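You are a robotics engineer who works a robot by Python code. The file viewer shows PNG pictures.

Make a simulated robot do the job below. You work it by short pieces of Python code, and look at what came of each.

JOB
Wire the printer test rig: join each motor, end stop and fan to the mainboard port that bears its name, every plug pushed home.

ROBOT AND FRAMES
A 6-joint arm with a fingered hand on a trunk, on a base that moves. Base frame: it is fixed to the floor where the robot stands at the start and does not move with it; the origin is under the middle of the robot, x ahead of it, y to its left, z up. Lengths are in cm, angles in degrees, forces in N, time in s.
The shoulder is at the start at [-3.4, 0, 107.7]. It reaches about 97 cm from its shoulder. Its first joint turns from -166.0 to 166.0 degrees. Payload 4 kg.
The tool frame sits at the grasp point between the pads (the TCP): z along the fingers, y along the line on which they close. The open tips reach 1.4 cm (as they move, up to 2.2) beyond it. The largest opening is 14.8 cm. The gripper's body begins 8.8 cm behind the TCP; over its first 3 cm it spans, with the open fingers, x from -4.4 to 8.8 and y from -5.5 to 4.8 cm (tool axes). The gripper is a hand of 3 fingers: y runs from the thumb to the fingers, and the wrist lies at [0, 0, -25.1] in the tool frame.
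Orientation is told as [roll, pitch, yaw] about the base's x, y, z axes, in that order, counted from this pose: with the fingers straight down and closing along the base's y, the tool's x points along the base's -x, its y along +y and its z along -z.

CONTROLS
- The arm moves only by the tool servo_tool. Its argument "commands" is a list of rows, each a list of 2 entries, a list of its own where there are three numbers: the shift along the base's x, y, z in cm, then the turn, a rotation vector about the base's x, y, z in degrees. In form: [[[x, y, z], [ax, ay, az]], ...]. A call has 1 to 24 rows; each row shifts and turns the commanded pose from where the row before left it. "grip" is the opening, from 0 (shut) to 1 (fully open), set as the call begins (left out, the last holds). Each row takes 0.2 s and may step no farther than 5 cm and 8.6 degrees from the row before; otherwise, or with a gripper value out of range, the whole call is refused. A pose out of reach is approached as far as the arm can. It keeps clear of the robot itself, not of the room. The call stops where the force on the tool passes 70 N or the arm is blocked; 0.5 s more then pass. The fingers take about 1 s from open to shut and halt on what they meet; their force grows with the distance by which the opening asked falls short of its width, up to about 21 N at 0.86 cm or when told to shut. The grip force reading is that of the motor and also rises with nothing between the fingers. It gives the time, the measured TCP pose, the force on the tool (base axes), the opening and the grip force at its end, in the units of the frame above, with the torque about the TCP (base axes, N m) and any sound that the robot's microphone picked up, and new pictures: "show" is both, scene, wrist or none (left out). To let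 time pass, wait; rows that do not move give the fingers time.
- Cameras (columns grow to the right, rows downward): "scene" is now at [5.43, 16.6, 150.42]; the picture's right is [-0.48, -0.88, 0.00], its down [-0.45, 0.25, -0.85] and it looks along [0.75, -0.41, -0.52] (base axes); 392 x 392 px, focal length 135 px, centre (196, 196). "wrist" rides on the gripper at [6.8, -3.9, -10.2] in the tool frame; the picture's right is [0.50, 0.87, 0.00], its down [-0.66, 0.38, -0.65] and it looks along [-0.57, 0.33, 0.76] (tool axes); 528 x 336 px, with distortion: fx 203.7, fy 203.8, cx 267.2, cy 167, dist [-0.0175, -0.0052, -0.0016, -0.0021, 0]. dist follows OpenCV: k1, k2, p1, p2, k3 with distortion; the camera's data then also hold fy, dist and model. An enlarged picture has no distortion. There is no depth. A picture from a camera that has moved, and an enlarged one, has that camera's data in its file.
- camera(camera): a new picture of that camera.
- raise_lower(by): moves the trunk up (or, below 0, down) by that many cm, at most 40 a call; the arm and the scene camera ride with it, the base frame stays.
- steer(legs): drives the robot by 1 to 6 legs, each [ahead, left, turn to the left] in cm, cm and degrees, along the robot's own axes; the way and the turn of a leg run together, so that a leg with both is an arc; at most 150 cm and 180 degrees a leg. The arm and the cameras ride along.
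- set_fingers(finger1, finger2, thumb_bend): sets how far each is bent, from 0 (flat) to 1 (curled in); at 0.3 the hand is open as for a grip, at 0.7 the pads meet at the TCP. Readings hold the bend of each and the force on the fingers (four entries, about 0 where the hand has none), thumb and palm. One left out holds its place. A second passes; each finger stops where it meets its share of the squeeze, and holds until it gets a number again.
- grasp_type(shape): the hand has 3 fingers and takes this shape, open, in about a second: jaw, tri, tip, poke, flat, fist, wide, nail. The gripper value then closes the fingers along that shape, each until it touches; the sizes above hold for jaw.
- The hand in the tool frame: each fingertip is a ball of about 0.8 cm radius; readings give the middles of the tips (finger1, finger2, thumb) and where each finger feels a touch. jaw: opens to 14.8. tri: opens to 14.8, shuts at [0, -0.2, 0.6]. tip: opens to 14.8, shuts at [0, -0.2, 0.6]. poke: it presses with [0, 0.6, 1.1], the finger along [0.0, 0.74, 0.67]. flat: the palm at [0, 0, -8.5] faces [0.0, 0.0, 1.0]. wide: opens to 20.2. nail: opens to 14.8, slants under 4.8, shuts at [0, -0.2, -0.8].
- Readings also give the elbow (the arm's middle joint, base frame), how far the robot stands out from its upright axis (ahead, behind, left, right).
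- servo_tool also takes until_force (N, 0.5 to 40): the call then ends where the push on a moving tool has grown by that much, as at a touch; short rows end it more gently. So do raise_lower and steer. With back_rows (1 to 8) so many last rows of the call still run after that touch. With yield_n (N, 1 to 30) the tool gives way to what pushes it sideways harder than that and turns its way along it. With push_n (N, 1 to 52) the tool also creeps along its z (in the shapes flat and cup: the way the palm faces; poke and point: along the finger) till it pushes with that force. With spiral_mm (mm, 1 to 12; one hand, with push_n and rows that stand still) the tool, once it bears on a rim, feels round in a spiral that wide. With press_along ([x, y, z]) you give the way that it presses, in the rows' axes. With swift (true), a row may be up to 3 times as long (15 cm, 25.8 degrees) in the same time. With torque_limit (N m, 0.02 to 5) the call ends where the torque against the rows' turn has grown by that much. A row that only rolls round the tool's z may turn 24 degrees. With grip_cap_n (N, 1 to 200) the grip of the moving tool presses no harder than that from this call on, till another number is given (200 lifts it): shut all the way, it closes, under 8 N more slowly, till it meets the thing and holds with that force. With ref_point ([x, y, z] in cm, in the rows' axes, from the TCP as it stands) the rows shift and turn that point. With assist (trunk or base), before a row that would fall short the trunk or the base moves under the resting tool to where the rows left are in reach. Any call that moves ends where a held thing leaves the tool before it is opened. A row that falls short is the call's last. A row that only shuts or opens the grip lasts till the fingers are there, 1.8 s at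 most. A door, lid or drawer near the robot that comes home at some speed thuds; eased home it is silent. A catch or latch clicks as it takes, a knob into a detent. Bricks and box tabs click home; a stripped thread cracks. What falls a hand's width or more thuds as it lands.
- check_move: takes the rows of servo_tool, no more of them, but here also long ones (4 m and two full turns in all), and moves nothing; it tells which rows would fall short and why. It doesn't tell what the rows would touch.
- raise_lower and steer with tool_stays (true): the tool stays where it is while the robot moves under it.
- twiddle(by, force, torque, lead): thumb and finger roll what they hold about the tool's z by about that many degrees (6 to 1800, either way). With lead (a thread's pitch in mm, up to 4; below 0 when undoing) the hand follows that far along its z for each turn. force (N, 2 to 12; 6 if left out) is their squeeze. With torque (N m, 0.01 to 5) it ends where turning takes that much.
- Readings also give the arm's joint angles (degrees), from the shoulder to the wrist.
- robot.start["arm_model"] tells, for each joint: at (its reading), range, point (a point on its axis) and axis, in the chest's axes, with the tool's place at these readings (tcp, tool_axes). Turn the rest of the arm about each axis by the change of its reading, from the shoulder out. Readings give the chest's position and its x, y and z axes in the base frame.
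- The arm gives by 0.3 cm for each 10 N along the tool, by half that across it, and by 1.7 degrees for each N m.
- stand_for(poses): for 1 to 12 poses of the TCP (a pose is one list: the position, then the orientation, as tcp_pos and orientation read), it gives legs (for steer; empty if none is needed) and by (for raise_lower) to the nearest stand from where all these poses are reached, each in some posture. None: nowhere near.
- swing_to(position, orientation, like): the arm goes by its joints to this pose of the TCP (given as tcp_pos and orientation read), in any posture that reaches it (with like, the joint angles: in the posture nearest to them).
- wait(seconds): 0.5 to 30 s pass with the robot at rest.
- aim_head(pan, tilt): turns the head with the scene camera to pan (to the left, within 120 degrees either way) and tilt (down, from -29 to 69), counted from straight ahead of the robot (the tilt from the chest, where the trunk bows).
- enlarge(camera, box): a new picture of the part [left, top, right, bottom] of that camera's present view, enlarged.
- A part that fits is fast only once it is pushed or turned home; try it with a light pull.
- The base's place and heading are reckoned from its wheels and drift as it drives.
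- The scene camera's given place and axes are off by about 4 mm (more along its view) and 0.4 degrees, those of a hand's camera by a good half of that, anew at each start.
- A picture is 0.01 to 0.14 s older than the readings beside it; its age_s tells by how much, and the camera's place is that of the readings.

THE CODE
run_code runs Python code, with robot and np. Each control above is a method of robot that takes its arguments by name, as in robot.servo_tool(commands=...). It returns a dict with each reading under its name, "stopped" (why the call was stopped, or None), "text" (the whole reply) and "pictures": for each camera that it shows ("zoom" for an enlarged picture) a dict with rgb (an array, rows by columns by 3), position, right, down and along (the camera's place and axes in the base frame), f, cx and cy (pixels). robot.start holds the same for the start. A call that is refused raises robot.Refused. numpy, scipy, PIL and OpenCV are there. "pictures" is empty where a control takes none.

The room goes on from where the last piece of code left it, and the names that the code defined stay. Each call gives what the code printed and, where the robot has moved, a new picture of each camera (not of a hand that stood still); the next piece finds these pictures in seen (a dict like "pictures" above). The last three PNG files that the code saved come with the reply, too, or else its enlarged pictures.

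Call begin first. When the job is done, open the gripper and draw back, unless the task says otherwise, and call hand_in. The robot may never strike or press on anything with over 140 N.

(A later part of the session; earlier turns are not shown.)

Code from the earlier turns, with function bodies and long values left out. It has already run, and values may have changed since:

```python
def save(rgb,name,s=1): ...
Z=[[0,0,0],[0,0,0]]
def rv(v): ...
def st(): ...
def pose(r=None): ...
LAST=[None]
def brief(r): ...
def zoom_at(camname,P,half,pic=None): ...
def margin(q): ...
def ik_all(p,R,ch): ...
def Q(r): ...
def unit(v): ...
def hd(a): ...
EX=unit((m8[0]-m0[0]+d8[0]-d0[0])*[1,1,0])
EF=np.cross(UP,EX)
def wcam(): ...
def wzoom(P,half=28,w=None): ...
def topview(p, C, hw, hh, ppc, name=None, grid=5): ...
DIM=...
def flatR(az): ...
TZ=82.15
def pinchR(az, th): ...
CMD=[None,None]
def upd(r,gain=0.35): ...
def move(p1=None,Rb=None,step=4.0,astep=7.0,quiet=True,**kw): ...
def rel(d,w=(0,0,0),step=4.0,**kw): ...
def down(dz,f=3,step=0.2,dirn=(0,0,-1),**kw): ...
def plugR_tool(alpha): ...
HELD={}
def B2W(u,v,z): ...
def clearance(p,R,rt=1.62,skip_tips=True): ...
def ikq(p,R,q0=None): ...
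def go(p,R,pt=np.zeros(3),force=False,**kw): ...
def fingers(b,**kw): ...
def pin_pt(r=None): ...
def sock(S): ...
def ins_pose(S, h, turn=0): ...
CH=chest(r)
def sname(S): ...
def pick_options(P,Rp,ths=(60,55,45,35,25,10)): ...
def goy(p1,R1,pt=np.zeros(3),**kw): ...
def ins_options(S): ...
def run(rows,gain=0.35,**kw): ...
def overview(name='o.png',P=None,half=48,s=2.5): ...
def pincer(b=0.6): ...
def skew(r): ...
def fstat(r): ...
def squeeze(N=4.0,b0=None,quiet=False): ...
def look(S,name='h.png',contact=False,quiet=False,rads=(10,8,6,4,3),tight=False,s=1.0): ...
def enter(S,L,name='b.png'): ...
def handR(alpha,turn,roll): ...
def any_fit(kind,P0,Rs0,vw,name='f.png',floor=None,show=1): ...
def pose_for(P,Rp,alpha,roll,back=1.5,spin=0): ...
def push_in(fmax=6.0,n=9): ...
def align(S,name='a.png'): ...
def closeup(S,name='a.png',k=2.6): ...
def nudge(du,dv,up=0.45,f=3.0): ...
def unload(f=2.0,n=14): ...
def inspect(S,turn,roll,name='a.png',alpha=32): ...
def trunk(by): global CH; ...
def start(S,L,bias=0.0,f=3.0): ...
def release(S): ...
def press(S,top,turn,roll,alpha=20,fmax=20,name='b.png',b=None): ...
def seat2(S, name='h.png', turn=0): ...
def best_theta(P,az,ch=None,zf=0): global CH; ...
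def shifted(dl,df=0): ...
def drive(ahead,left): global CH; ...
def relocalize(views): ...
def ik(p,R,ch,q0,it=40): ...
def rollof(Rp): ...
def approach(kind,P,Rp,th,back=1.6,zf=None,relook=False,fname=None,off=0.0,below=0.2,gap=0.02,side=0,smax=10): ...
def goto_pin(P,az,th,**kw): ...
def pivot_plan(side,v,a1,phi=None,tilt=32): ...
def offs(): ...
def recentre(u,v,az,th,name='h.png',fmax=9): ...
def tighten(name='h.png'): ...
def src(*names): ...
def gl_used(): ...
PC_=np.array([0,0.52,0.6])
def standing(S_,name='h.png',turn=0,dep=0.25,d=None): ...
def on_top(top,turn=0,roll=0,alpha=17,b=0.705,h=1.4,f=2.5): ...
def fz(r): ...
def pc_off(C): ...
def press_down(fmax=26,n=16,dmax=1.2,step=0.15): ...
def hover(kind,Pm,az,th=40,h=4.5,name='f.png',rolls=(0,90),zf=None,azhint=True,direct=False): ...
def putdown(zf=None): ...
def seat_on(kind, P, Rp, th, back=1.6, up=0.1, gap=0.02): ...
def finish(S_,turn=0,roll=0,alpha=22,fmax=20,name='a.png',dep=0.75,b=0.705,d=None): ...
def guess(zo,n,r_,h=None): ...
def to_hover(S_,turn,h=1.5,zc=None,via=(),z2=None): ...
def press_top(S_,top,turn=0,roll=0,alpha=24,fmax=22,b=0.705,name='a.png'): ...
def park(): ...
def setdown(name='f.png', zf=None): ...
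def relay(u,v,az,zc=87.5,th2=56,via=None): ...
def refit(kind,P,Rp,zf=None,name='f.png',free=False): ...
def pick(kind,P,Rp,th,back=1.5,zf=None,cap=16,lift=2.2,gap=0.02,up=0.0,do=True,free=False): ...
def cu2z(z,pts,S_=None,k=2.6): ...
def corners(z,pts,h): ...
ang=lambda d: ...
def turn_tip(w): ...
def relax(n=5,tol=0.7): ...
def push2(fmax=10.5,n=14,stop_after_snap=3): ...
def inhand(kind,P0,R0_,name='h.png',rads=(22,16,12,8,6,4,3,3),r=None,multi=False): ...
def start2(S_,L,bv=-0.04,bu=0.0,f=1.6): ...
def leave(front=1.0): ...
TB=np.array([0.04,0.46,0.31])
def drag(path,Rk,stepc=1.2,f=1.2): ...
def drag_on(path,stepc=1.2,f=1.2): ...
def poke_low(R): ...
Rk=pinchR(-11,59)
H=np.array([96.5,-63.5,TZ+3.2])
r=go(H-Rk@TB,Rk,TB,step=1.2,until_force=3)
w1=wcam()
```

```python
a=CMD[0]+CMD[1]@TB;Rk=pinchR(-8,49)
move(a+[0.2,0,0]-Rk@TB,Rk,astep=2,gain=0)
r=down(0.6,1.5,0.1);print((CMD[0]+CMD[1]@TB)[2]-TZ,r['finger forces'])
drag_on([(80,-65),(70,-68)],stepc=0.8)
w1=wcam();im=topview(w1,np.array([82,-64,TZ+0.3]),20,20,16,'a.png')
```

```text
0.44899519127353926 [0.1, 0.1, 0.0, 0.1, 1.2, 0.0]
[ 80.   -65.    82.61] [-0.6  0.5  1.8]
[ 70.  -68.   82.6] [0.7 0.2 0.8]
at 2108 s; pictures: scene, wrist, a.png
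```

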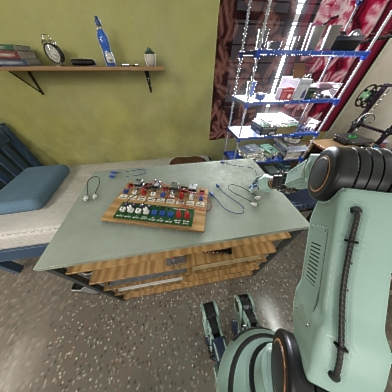

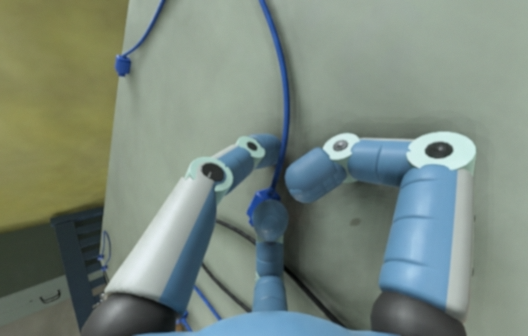

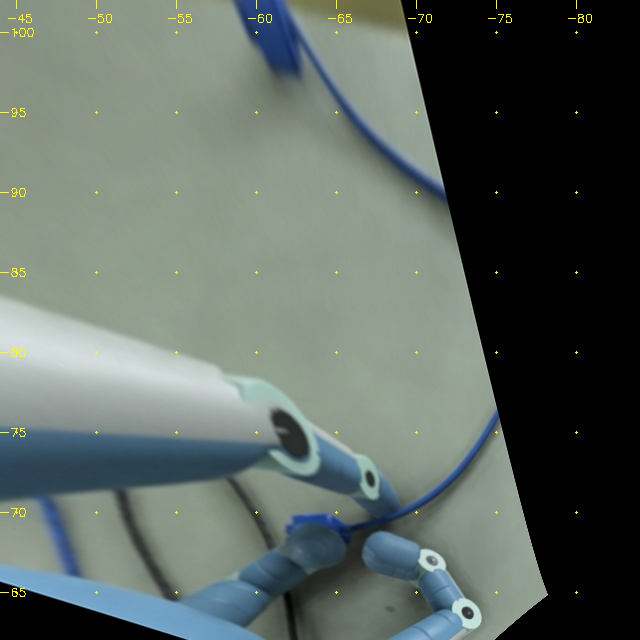

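```python
rel([0.6,0,0.3],gain=0);rel([0,0,9],step=1.5)
r=trunk(11)
goy(np.array([58,-74,104])-Rk@TB,Rk,TB,step=2.5,astep=4)
zb=zoom_at('scene',np.array([72,-58,TZ]),48);im=topview(zb,np.array([75,-60,TZ+0.3]),30,32,13,'a.png')
```

```text
chest [  6.5  -29.42 106.46] None
at 2115 s; pictures: scene, wrist, a.png
```

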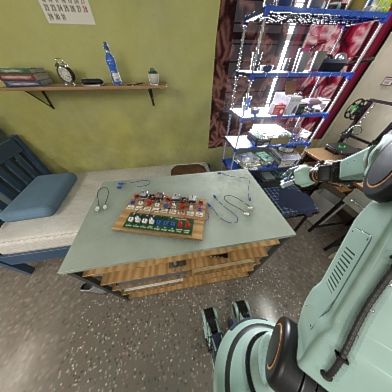

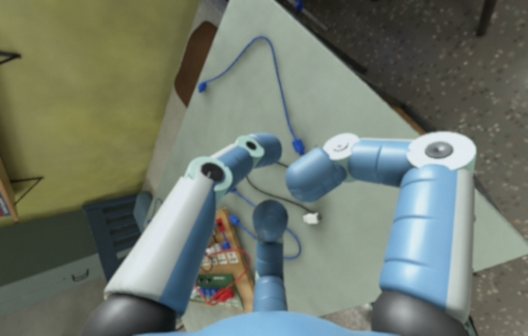

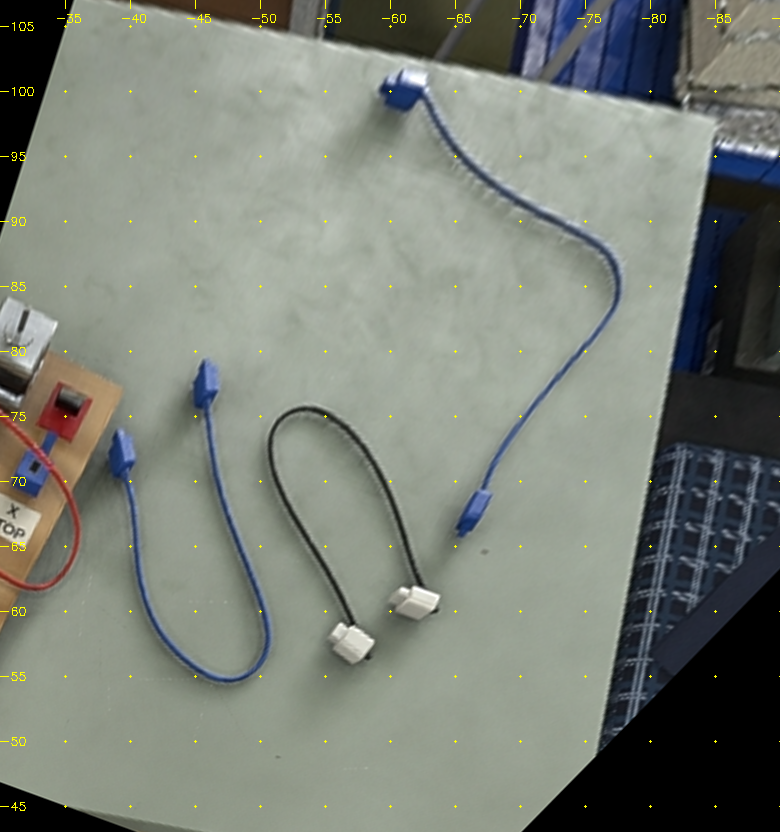

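```python
Rk=pinchR(12,42)
H=np.array([64.5,-38.8,TZ+3.2])
print(clearance(H-[0,0,2.6]-Rk@TB,Rk,1.6))
goy(H+[0,-2,7]-Rk@TB,Rk,TB,step=2.5,astep=4)
r=go(H-Rk@TB,Rk,TB,step=1.2,until_force=3,force=True);brief(r)
drag([(61,-42),(56,-44.5)],Rk,stepc=0.8)
rel([0.5,0.3,0.3],gain=0);rel([0,0,9],step=1.5)
goy(np.array([52,-66,104])-Rk@TB,Rk,TB,step=2.5,astep=4)
zb=zoom_at('scene',np.array([64,-48,TZ]),40);im=topview(zb,np.array([66,-50,TZ+0.7]),20,20,20,'a.png')
```

```text
(2.67, 0.35)
tcp [64.6, -38.55, 86.0] o [-41.8, 0.0, 101.9] F [-0.5, 0.5, 0.1] w 0.0 gf 0.1 J [7.4, 23.6, 0.0, 123.7, 126.4, 25.1, 29.2] stop None
touch z 0.4019240964069013 True [0.0, 0.0, 0.0, 0.1, 0.4]
[ 61.   -42.    82.51] [0.5 0.7 3.2]
[ 56.   -44.5   82.54] [0.2 0.6 1. ]
at 2137 s; pictures: scene, wrist, a.png
```

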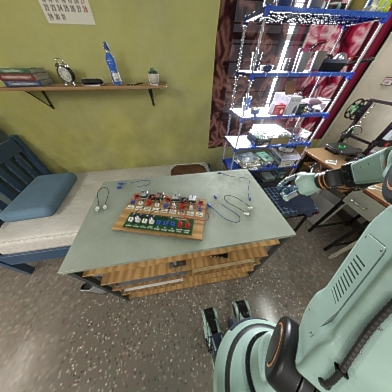

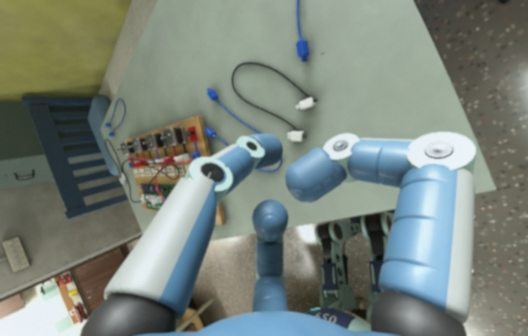

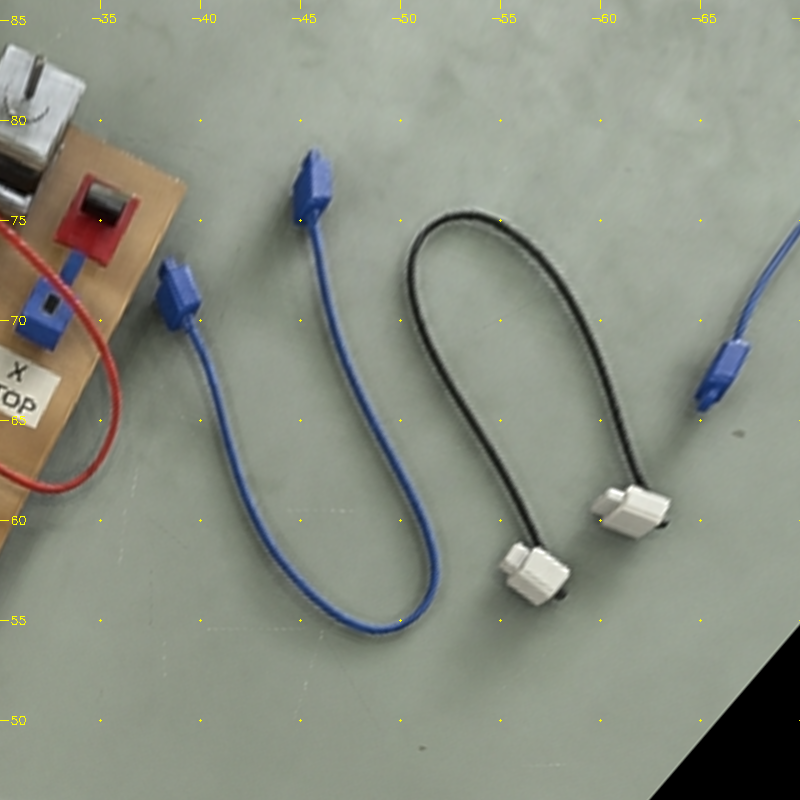

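```python
CMD[0]=None; upd(st())
for az_ in (10,25,40,60):
  for th_ in (25,35,42):
    R_=pinchR(az_,th_);o=[]
    for X in ([57,-47.5],[48.5,-48.5]):
        q=ikq(np.r_[X,TZ+0.5]-R_@TB,R_);o.append(None if q is None else (q.round().tolist(),round(margin(q))))
    print(az_,th_,o)
```

```text
10 25 [([18.0, 23.0, 121.0, 74.0, 18.0, 74.0], 26), ([25.0, 18.0, 134.0, 90.0, 21.0, 49.0], 13)]
10 35 [([21.0, 24.0, 127.0, 109.0, 27.0, 36.0], 20), ([30.0, 21.0, 138.0, 111.0, 33.0, 23.0], 9)]
10 42 [([23.0, 26.0, 130.0, 120.0, 36.0, 22.0], 17), ([33.0, 24.0, 141.0, 118.0, 43.0, 13.0], 6)]
25 25 [([20.0, 25.0, 117.0, 63.0, 27.0, 68.0], 30), ([28.0, 20.0, 130.0, 74.0, 28.0, 49.0], 17)]
25 35 [([24.0, 27.0, 121.0, 87.0, 33.0, 42.0], 26), ([33.0, 23.0, 133.0, 90.0, 37.0, 28.0], 14)]
25 42 [([27.0, 29.0, 123.0, 97.0, 41.0, 30.0], 24), ([37.0, 26.0, 134.0, 96.0, 45.0, 19.0], 13)]
40 25 [([22.0, 28.0, 112.0, 54.0, 34.0, 62.0], 35), ([29.0, 22.0, 125.0, 61.0, 34.0, 47.0], 22)]
40 35 [([26.0, 30.0, 114.0, 70.0, 41.0, 44.0], 33), ([35.0, 26.0, 126.0, 72.0, 43.0, 31.0], 21)]
40 42 [([29.0, 32.0, 115.0, 78.0, 47.0, 34.0], 32), ([38.0, 29.0, 126.0, 77.0, 50.0, 23.0], 21)]
60 25 [([22.0, 31.0, 105.0, 43.0, 45.0, 54.0], 42), ([29.0, 26.0, 118.0, 47.0, 42.0, 41.0], 29)]
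60 35 [([27.0, 34.0, 104.0, 53.0, 52.0, 42.0], 43), ([34.0, 29.0, 116.0, 55.0, 51.0, 31.0], 31)]
60 42 [([29.0, 37.0, 103.0, 59.0, 58.0, 36.0], 44), ([37.0, 33.0, 115.0, 58.0, 58.0, 26.0], 32)]
at 2137 s; pictures: scene, wrist
```

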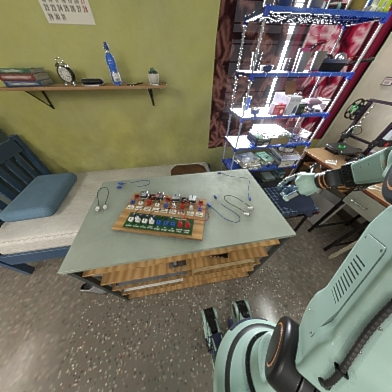

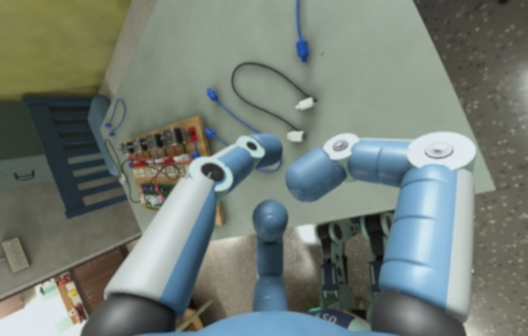

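```python
Rk=pinchR(20,35)
H=np.array([57.5,-47.3,TZ+3.2])
goy(H+[0,0,7]-Rk@TB,Rk,TB,step=2.5,astep=4)
r=go(H-Rk@TB,Rk,TB,step=1.2,until_force=3,force=True)
drag([(53,-47.5),(48.5,-48)],Rk,stepc=0.8)
rel([0.6,0.0,0.3],gain=0);rel([0,0,9],step=1.5)
goy(np.array([52,-66,104])-Rk@TB,Rk,TB,step=2.5,astep=4)
r=robot.grasp_type(shape='jaw');CMD[0]=None;upd(r);r=pincer();print(r['fingertips'])
zb=zoom_at('scene',np.array([62,-48,TZ]),40);im=topview(zb,np.array([62,-50,TZ+0.7]),20,20,20,'a.png')
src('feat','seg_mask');print(DIM)
```

```text
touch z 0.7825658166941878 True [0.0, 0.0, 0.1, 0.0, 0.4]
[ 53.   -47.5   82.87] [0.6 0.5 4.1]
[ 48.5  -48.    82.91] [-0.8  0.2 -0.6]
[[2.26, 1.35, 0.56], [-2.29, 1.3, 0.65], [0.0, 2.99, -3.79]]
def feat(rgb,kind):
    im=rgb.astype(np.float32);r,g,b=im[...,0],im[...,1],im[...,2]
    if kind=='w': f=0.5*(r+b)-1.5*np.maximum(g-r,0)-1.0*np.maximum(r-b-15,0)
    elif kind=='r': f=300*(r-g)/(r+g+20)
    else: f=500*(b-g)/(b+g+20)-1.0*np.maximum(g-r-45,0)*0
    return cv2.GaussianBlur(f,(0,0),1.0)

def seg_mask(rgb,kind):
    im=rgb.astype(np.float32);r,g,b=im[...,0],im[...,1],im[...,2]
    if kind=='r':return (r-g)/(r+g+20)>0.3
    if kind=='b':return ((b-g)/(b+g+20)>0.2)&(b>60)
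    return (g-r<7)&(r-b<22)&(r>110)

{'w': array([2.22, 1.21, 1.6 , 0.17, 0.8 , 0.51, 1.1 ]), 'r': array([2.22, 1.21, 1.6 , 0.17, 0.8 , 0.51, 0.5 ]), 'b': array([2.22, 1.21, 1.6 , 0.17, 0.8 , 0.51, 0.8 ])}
at 2163 s; pictures: scene, wrist, a.png
```

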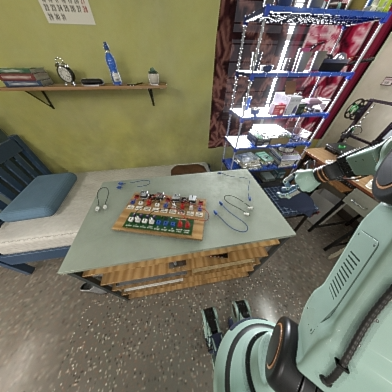

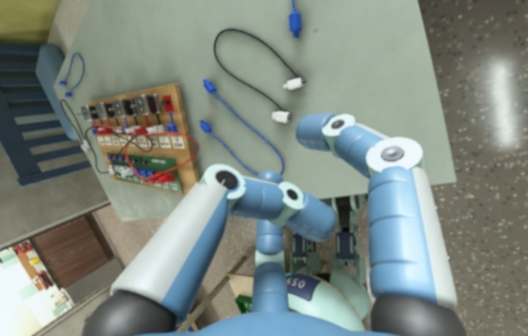

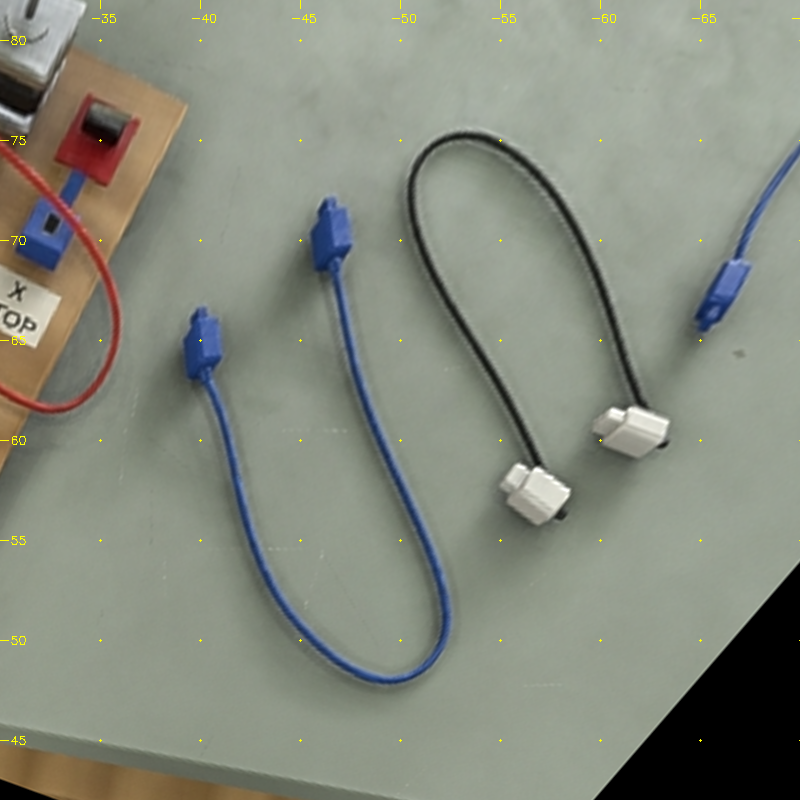

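```python
Pm=np.array([64.5,-40.1,TZ+0.8]);az=5
pick_options(Pm+1.1*hd(az),flatR(az),ths=(57,50,40))
Pp,Rp=hover('b',Pm,az,th=40,h=4.0)
```

```text
57 (array([ 10.,  32., 132., 152.,  51.,   6.]), 12) (3.72, 0.36)
50 (array([  8.,  28., 129., 150.,  39.,  10.]), 14) (3.73, 0.63)
40 (array([  7.,  25., 124., 139.,  23.,  22.]), 23) (3.74, 0.98)
plug mid [ 63.95 -40.59  83.09] az 6.5 pitch -0.3 roll -2.1 [(50.0, 51, 56)]
at 2168 s; pictures: scene, wrist, f.png
```

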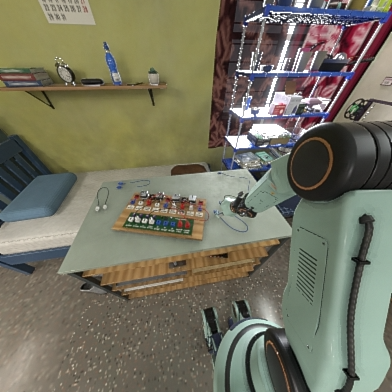

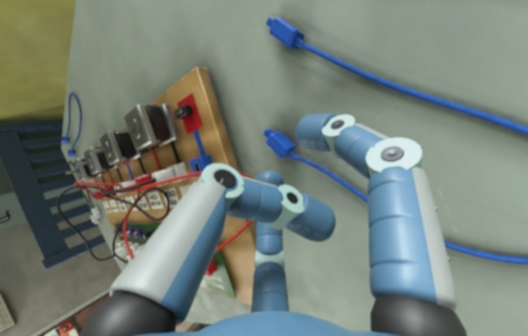

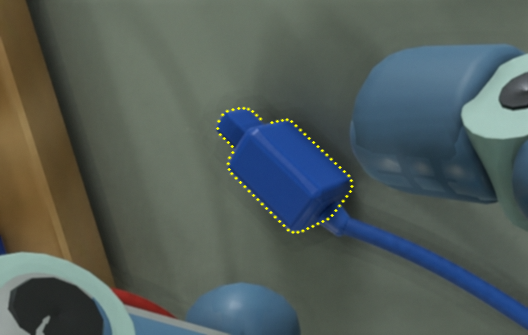

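```python
Pp,Rp=pick('b',Pp,Rp,57,back=1.5,up=-0.05,lift=2)
tighten()
S=('D',8);print(sname(S));ins_options(S)
```

```text
touch in plug [-1.59 -0.02 -0.08] z 83.02 [[1.82, 1.02, 0.61], [-1.83, 0.94, 0.62]]
refit [30.34 12.21 83.06] az 6.4 (49.0, 54, 70)
touch in plug [-1.47  0.02 -0.06]
b 0.670 [[1.19, 0.31, 0.52], [-1.14, 0.46, 0.5]] [5.8, 5.6]
in hand alpha 34.4 off [ -0.1 -10.   -5.5] pinch in plug [-1.89 -0.03  0.03] [(46.0, 51, 90)] N [5.8, 5.6] 
skew (-0.15, 0.02)
2183.8 skew (-0.19, 0.0) [[1.1, 0.03, 0.43], [-1.21, 0.22, 0.43]] [9.2, 9.0] [0.7, 0.69]
in hand alpha 35.8 off [ 0.2 -6.1 -6.9] pinch in plug [-1.88  0.02  0.04] [(51.0, 57, 93)] N [9.2, 9.0] 
X STOP
0 (array([ -13.,   23.,  116., -105.,   15.,  136.]), 31) (1.32, 6.25) thumb side [-0.1 -0.8]
180 None (1.32, 6.25) thumb side [0.1 0.8]
at 2184 s; pictures: scene, wrist, f.png, h.png
```

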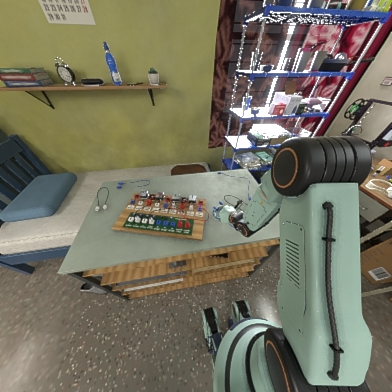

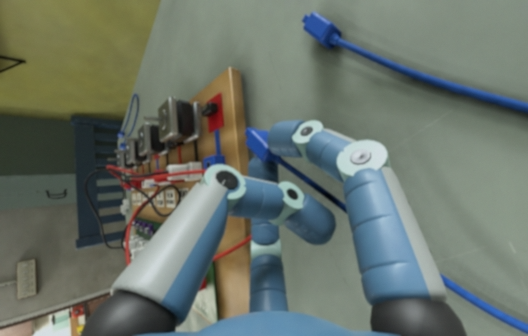

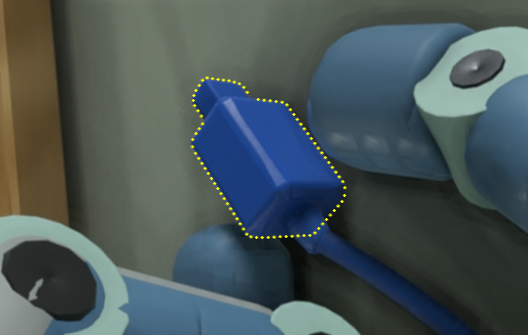

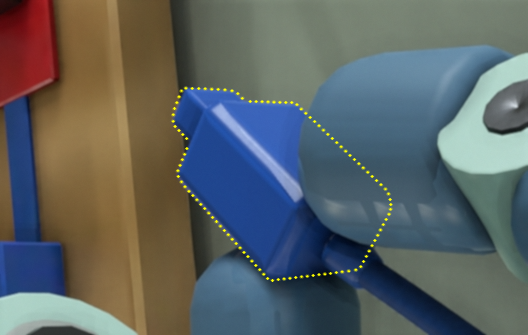

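```python
def regrip(th,back=1.4,up=-0.05):
    k=HELD['kind'];roll=HELD['roll'];c,a2=setdown()
    Rg=flatR(a2)@rv([roll,0,0]);P,Rp,good=refit(k,np.r_[c[:2],TZ+0.92]+1.1*hd(a2),Rg)
    if not good:
        rel([0,0,1.5],step=1);P,Rp=hover(k,np.r_[c[:2],TZ+0.8],a2,th=min(40,th),h=4,direct=True)
    return pick(k,P,Rp,th,back=back,up=up,lift=2)
Pp,Rp=regrip(57)
tighten();ins_options(S)
```

```text
refit [30.27 13.03 83.12] az 21.4 (48.0, 50, 66)
touch in plug [-1.31 -0.12 -0.  ] z 83.1 [[1.81, 1.02, 0.56], [-1.76, 1.03, 0.57]]
refit [30.47 13.11 83.12] az 22.0 (45.0, 49, 69)
touch in plug [-1.27  0.16 -0.05]
[[0.81, 0.46, 0.61], [-0.94, 0.42, 0.54]] [0.1, 0.0]
Traceback (most recent call last):
  File "code255", line 6, in regrip
    return pick(k,P,Rp,th,back=back,up=up,lift=2)
  File "code213", line 21, in pick
    if do:take(lift=lift,cap=cap)
          ~~~~^^^^^^^^^^^^^^^^^^^
  File "code76", line 37, in take
    r=close_on(roll,kind,cap)
  File "code76", line 7, in close_on
    if min(r['finger forces'][:2])<0.7: print(r['fingertips'][:2],r['finger forces'][:2]);raise RuntimeError('empty pinch')
                                                                                          ^^^^^^^^^^^^^^^^^^^^^^^^^^^^^^^^^
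RuntimeError: empty pinch
at 2220 s; pictures: scene, wrist, f.png
```

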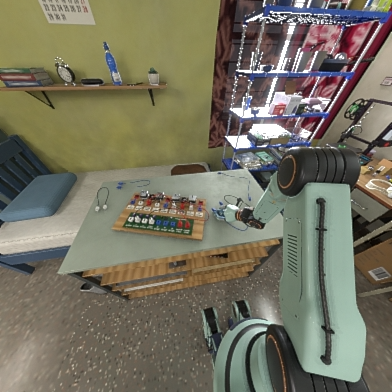

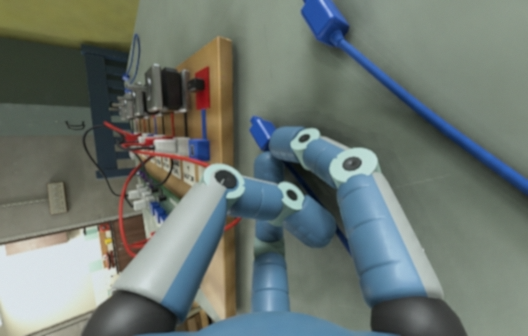

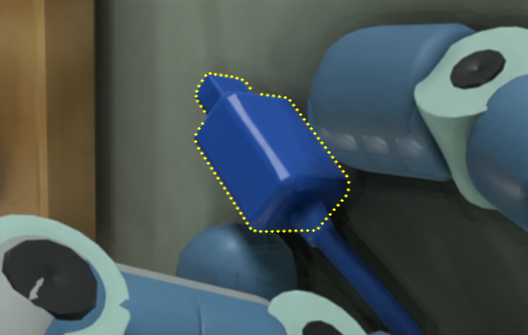

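```python
rel([0,0,0.5],gain=0);fingers(0.615);rel([0,0,2],step=0.8)
Pp,Rp=hover('b',B2W(30.3,14,TZ+0.8),22,th=40,h=4,direct=True)
pick_options(Pp,Rp,ths=(57,52,48))
```

```text
plug mid [ 65.72 -40.43  83.13] az 26.0 pitch -0.6 roll 7.5 [(47.0, 49, 51)]
57 (array([ 18.,  35., 120., 116.,  52.,  19.]), 27) (4.1, 0.55)
52 (array([ 17.,  33., 119., 112.,  45.,  24.]), 28) (4.11, 0.74)
48 (array([ 16.,  31., 118., 108.,  40.,  29.]), 29) (4.11, 0.89)
at 2225 s; pictures: scene, wrist, f.png
```

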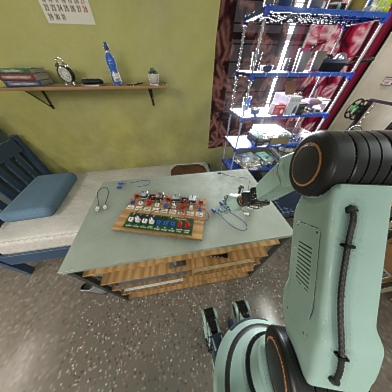

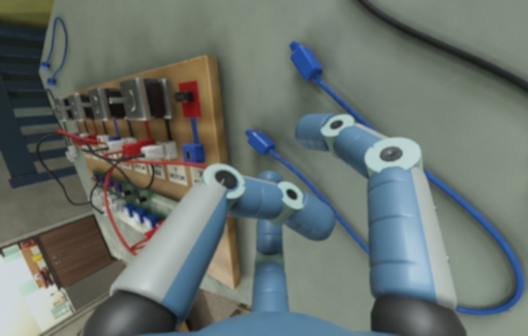

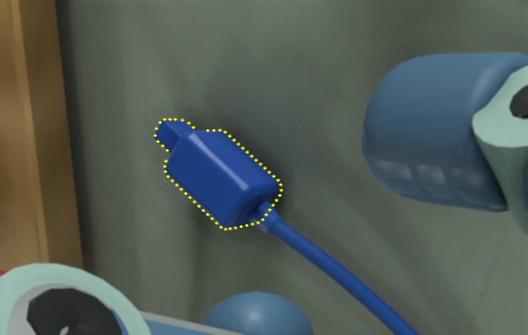

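```python
P2,R2=pick('b',Pp,Rp,54,back=1.35,up=0.05,do=False)
ims=[];c=P2-1.1*R2[:,0]
run([Z],grip_cap_n=16,gain=0)
for b in (0.631,0.645,0.655,0.663):
    r=fingers(b);print(b,r['fingertips'][:2],r['finger forces'],r['touch'] if 'touch' in r else None);ims.append(wzoom(c,36)['rgb'])
save(np.vstack([np.hstack(ims[:2]),np.hstack(ims[2:])]),'a.png')
```

```text
touch in plug [-1.51 -0.08  0.12] z 83.24 [[1.76, 1.09, 0.61], [-1.86, 1.01, 0.57]]
refit [29.33 13.78 83.16] az 25.7 (47.0, 53, 71)
touch in plug [-1.43  0.01  0.02]
0.631 [[1.76, 1.09, 0.61], [-1.86, 1.01, 0.57]] [0.0, 0.0, 0.0, 0.0, 0.0, 0.0] None
0.645 [[1.61, 0.89, 0.65], [-1.54, 0.88, 0.65]] [0.1, 0.1, 0.0, 0.0, 0.1, 0.1] None
0.655 [[1.48, 0.8, 0.59], [-1.41, 0.73, 0.59]] [0.0, 0.0, 0.0, 0.1, 0.0, 0.0] None
0.663 [[1.41, 0.74, 0.63], [-1.41, 0.8, 0.65]] [0.2, 0.1, 0.0, 0.1, 0.0, 0.0] None
at 2236 s; pictures: scene, wrist, f.png, a.png
```

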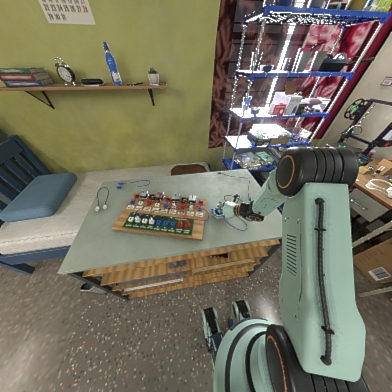

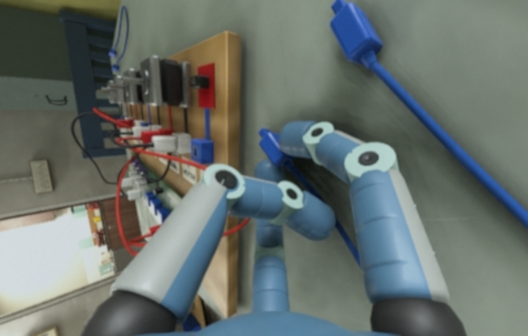

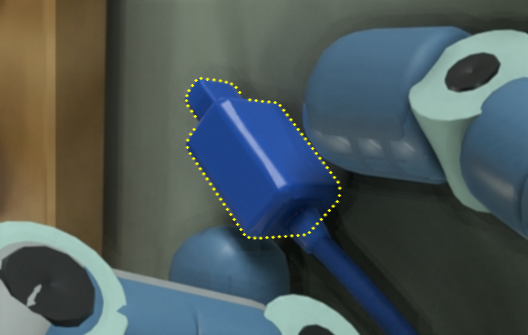

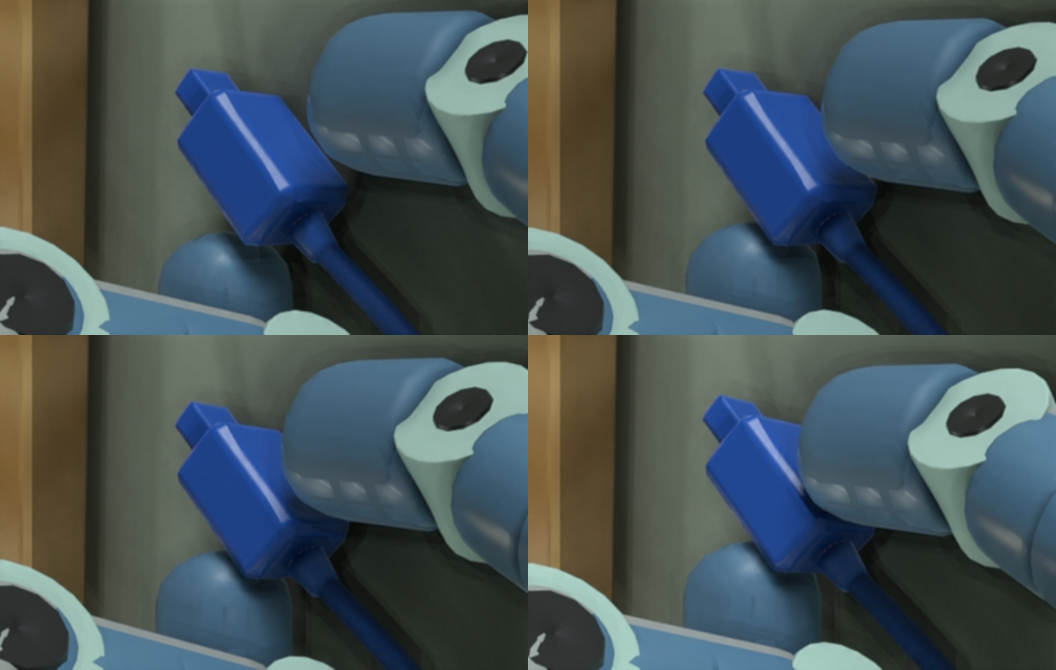

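```python
r=squeeze(2.0,0.668);ims=[wzoom(c,36)['rgb']]
if min(r['finger forces'][:2])>0.7:
    rel([0,0,0.3],gain=0);r=fingers(0.8);fstat(r);ims.append(wzoom(c,36)['rgb'])
    HELD.update(on=True,roll=0,kind='b',d=np.zeros(3),dz=0,bc=0.651)
    r=rel([0,0,2],step=0.6);Rh=plugR_tool(36)
    inhand('b',pin_pt(r)+Rh[:,0]*1.5-0.15*Rh[:,2],Rh,None,multi=True)
    tighten()
save(np.hstack(ims),'a.png')
```

```text
b 0.672 [[1.25, 0.57, 0.6], [-1.16, 0.64, 0.69]] [3.9, 3.8]
2240.1 skew (-0.09, -0.05) [[1.16, 0.34, 0.53], [-1.26, 0.43, 0.58]] [5.8, 5.8] [0.68, 0.68]
in hand alpha 39.5 off [ 0.  -0.   1.2] pinch in plug [-1.59  0.12  0.16] [(49.0, 56, 96)] N [5.8, 5.8] 
2243.4 skew (-0.06, -0.12) [[1.09, 0.08, 0.36], [-1.19, 0.14, 0.48]] [8.9, 8.9] [0.7, 0.69]
in hand alpha 40.7 off [-0.   1.7 -0. ] pinch in plug [-1.56  0.09  0.16] [(48.0, 59, 99)] N [8.8, 8.9]
at 2244 s; pictures: scene, wrist, h.png, a.png
```

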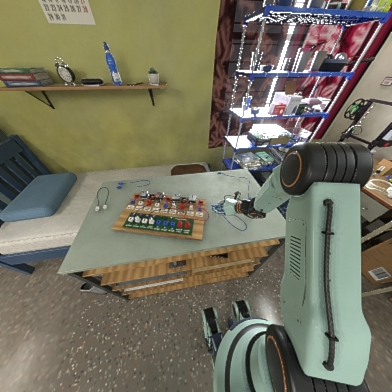

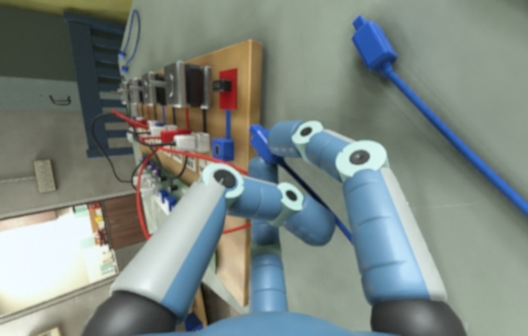

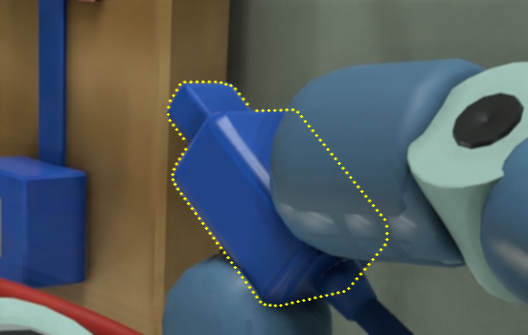

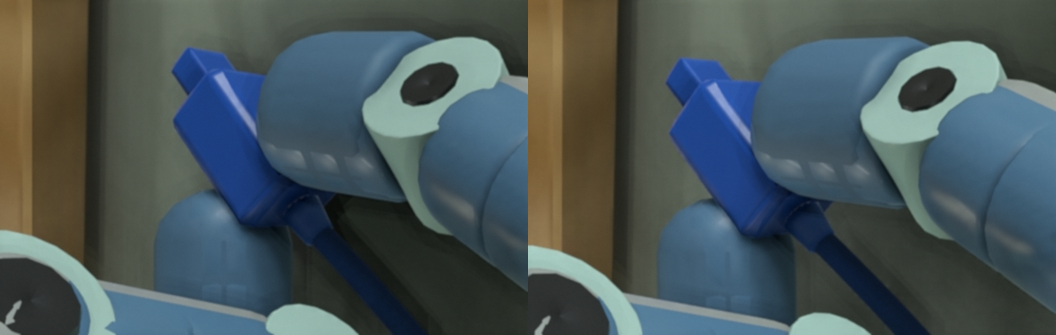

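```python
r=to_hover(S,0,h=4.5,zc=97,via=[B2W(26,11,98)])
v2=wcam();zw=wzoom(sock(S)+[0,0,1.5],70,v2);save(zw['rgb'],'a.png',1.6)
```

```text
in hand alpha 43.7 off [-0.   1.9 -1.1] pinch in plug [-1.64  0.01  0.28] [(51.0, 59, 99)] N [8.4, 8.4]
at 2262 s; pictures: scene, wrist, a.png
```

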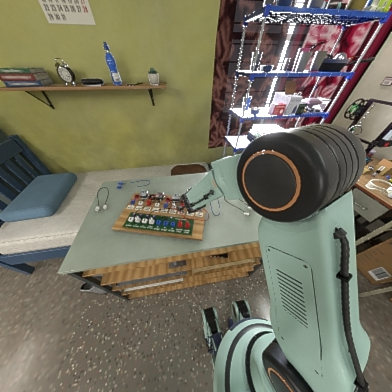

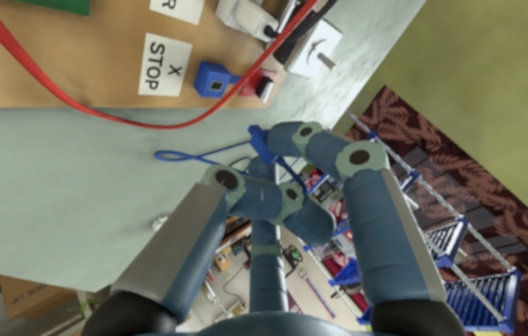

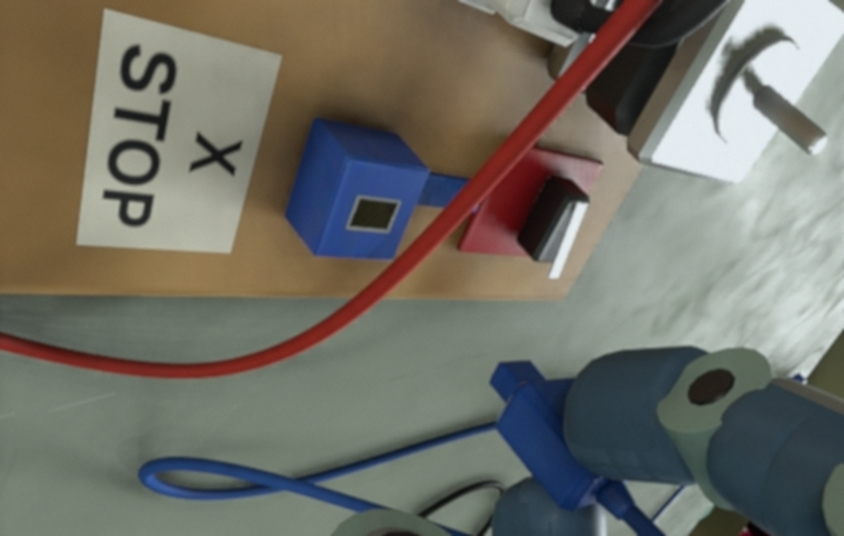

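```python
def behind(S_,turn=0,dv=1.4,h=1.1):
    p_,R_=ins_pose(S_,h,turn);p_=p_+np.array([-0.17,0.22,0])-0.05*EX;print(clearance(p_+dv*EF,R_,1.4))
    go(np.r_[(p_+dv*EF)[:2],CMD[0][2]],R_,step=1,force=True)
    r=go(p_+dv*EF,R_,step=0.7,until_force=3,force=True)
    save(wzoom(sock(S_)+[0,0,1.5],60)['rgb'],'b.png')
    r=go(p_,R_,step=0.5,until_force=3,force=True);brief(r)
behind(S)
L=look(S,'a.png',s=1.4,tight=True)
```

```text
(2.23, 7.1)
tcp [67.85, -31.77, 89.2] o [43.5, -0.6, -120.0] F [0.2, -0.3, 0.3] w 3.8 gf 8.6 J [-19.4, 23.3, 0.0, 116.8, -102.1, 29.5, 131.8] stop None
tip-slot [0.11 0.08 1.19] rot [-0.4 -0.  -0.2] alpha 43.9 plug (39.0, 42, 78) slots [(36, 36)] init 0.97 shift [-0.23  0.15 -0.14]
at 2266 s; pictures: scene, wrist, b.png, a.png
```

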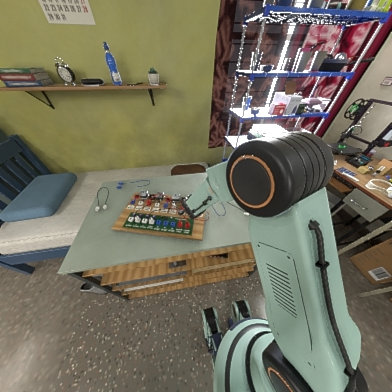

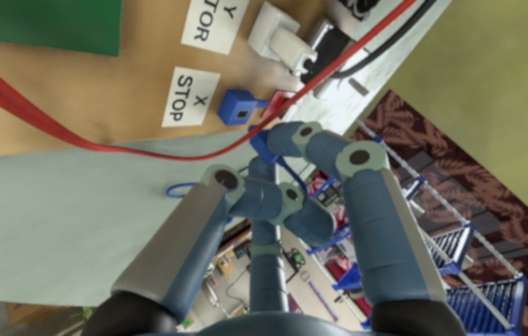

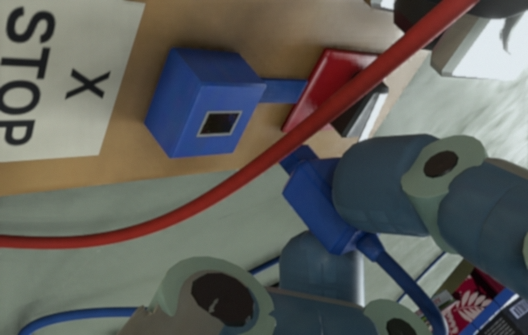

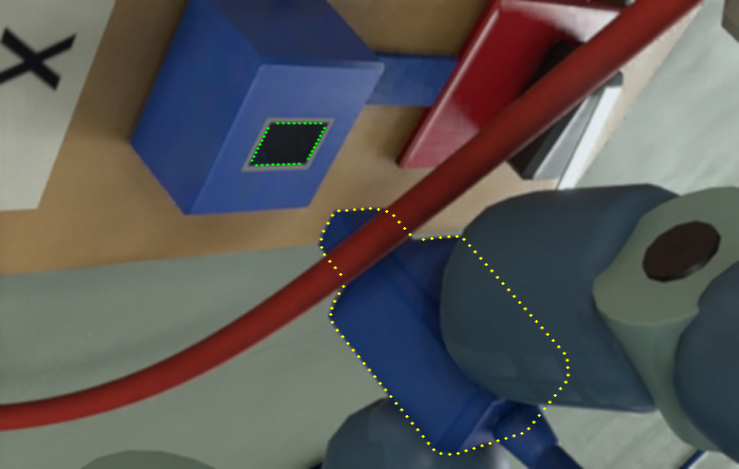

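```python
L=align(S,'h.png');print(skew(LAST[0]))
z=start2(S,L,bv=0.0)
```

```text
tip-slot [0.11 0.08 1.18] rot [-0.5  0.  -0.2] alpha 44.0 plug (39.0, 44, 78) slots [(36, 36)] init 0.96 shift [-0.24  0.15 -0.14]
tip-slot [-0.12 -0.    0.63] rot [ 0.  -0.4 -0.3] alpha 44.1 plug (30.0, 33, 78) slots [(36, 36)] init 0.95 shift [-0.21  0.12 -0.04]
tip-slot [-0.11 -0.06  0.68] rot [-0.1  0.1  0. ] alpha 44.1 plug (32.0, 33, 78) slots [(36, 36)] init 0.96 shift [-0.28  0.18 -0.17]
(-0.06, -0.12)
push [(87.94, 0.4), (87.81, 1.5), (87.73, 2.7)] F uv [ 0.5 -0.8] skew (-0.07, -0.14) [8.9, 9.2]
beyond rim by 0.28
at 2273 s; pictures: scene, wrist, h.png, a.png
```

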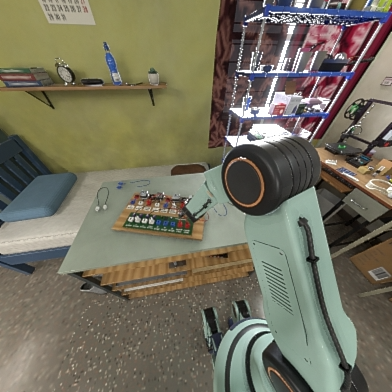

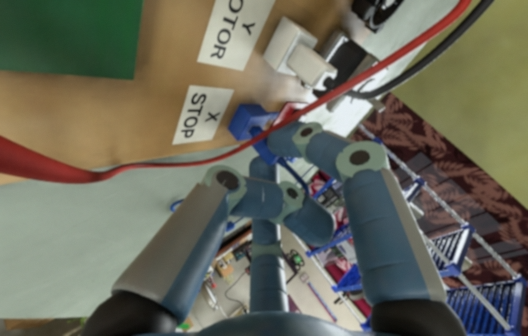

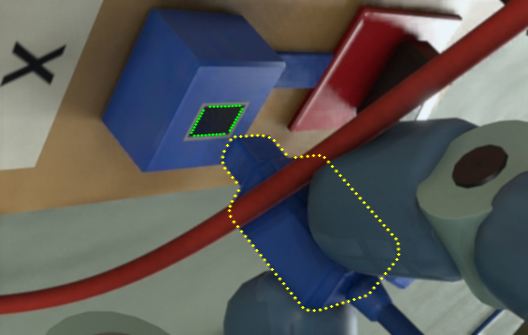

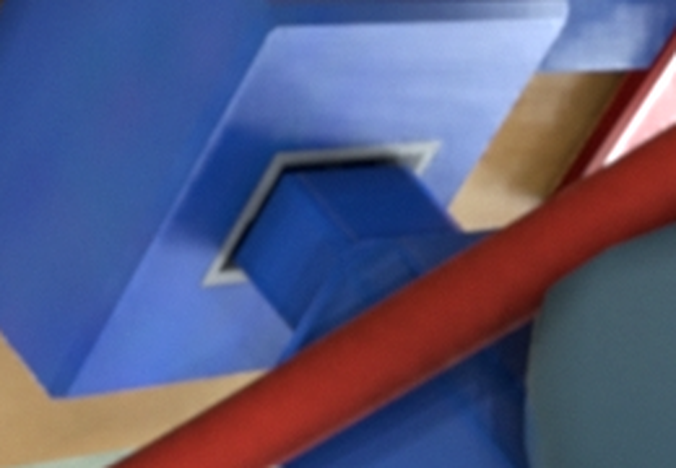

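```python
ok=push2(9.5,12,2);z=closeup(S)
```

```text
push [(87.68, 4.3, -0.7), (87.65, 4.9, -0.8), (87.59, 5.1, -0.5), (87.53, 5.4, -0.7), (87.51, 6.7, -1.1), (87.5, 7.5, -1.1), (87.29, 8.1, -1.3), (87.24, 9.2, -1.6), (87.23, 8.9, -1.5), (87.03, 8.2, -1.4), (86.91, 9.1, -1.2), (86.9, 10.0, -0.7)] F uv [-0.4 -0.7] skew (-0.04, -0.13) [10.3, 10.2] no snap
at 2285 s; pictures: scene, wrist, a.png
```

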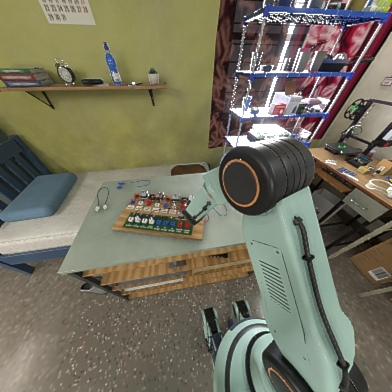

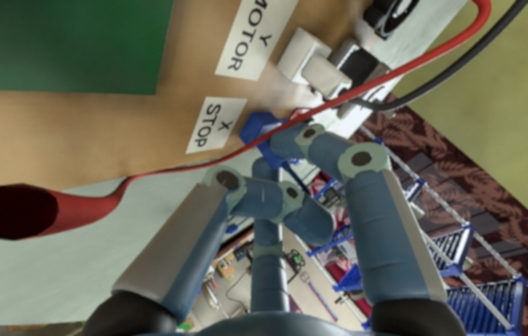

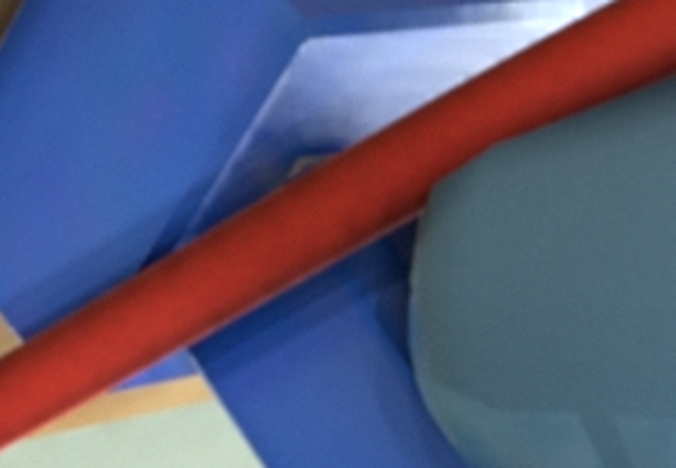

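```python
def off_and_look(S_,dep=0.4,d=None,turn=0,roll=0):
    d=HELD['d'].copy() if d is None else d
    release(S_);a=CMD[0]+CMD[1]@PC_
    go(np.r_[a[:2],sock(S_)[2]+4.6]-CMD[1]@PC_,CMD[1],PC_,step=0.5,force=True,until_force=3)
    Rt=handR(24,turn,roll);a=CMD[0]+CMD[1]@PC_;go(a+0.8*unit(-Rt[:,1]*[1,1,0])+[0,0,0.4]-Rt@PC_,Rt,PC_,astep=3,force=True,until_force=3)
    return standing(S_,dep=dep,d=d*[1,1,0.5],turn=turn)
Pp,Rp,top,Cs=off_and_look(S,d=np.array([-0.24,0.15,-0.1]))
```

```text
depth 0.34 rot [ 7.8 -2.  -1.4] top uvz [-0.06 -0.4   2.65] [(32.0, 35, 56)]
at 2293 s; pictures: scene, wrist, h.png
```

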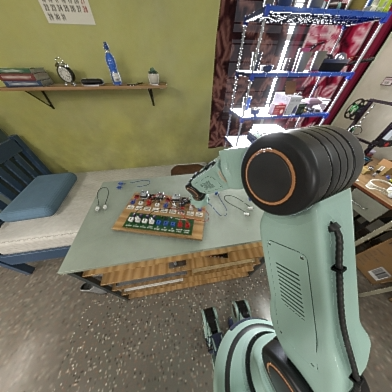

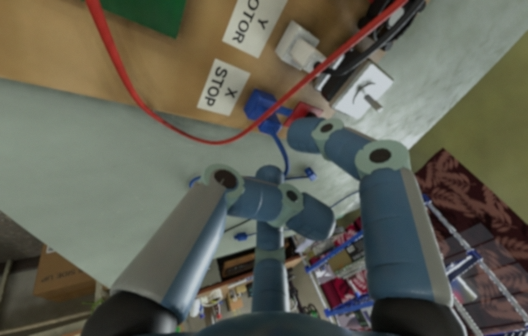

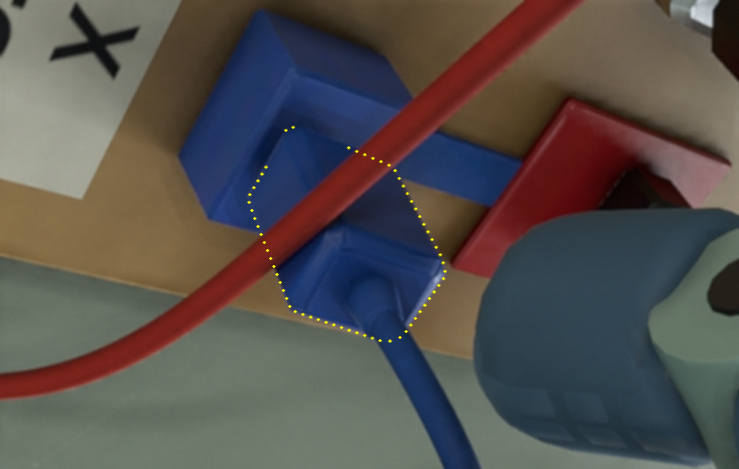

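```python
press_top(S,Cs+[0,0,2.55]-0.2*EF,alpha=22,fmax=24)
```

```text
[[0.77, 0.47, 0.62], [-0.89, 0.45, 0.76]] [0.0, 0.0]
touch True PC-top [0.15 0.01 1.08] [0.7, 0.2, 0.7] [[0.77, 0.47, 0.62], [-0.78, 0.43, 0.65]] [0.1, 0.0]
  [ heard: snap ]
[(0.02, 2.8), (0.07, 4.4), (0.2, 4.8), (0.28, 4.9), (0.6, 4.0), (0.55, 8.2), (0.52, 8.7), (0.67, 10.6), (0.72, 13.2), (0.66, 15.9), (1.1, 12.2)] Fuv [-0.4  1.9] [[0.96, 0.51, 0.58], [-1.3, 0.31, 0.68]] [9.5, 4.1]
[-0.1   0.12 -0.01]
at 2318 s; pictures: scene, wrist, b.png, a.png
```

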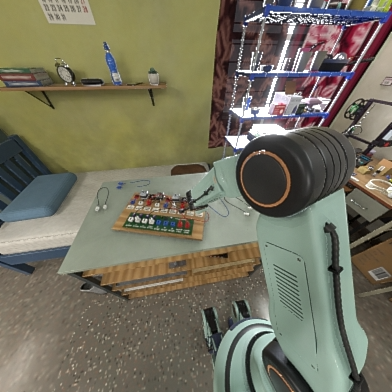

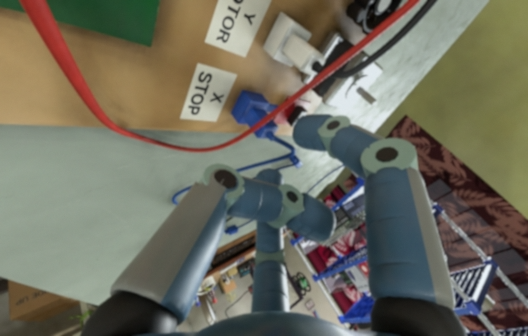

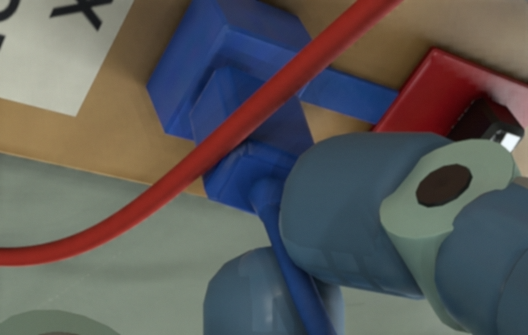

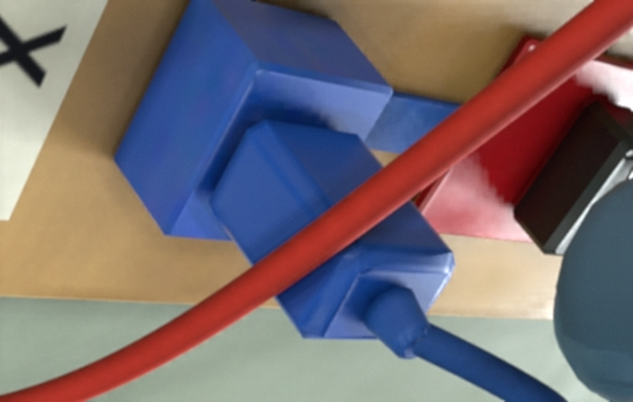

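```python
leave(0.4)
goy([44,-60,106],pinchR(150,0),step=3.5)
zo=overview('a.png',B2W(30,14,TZ),60)
```

```text
at 2329 s; pictures: scene, wrist, b.png, a.png
```

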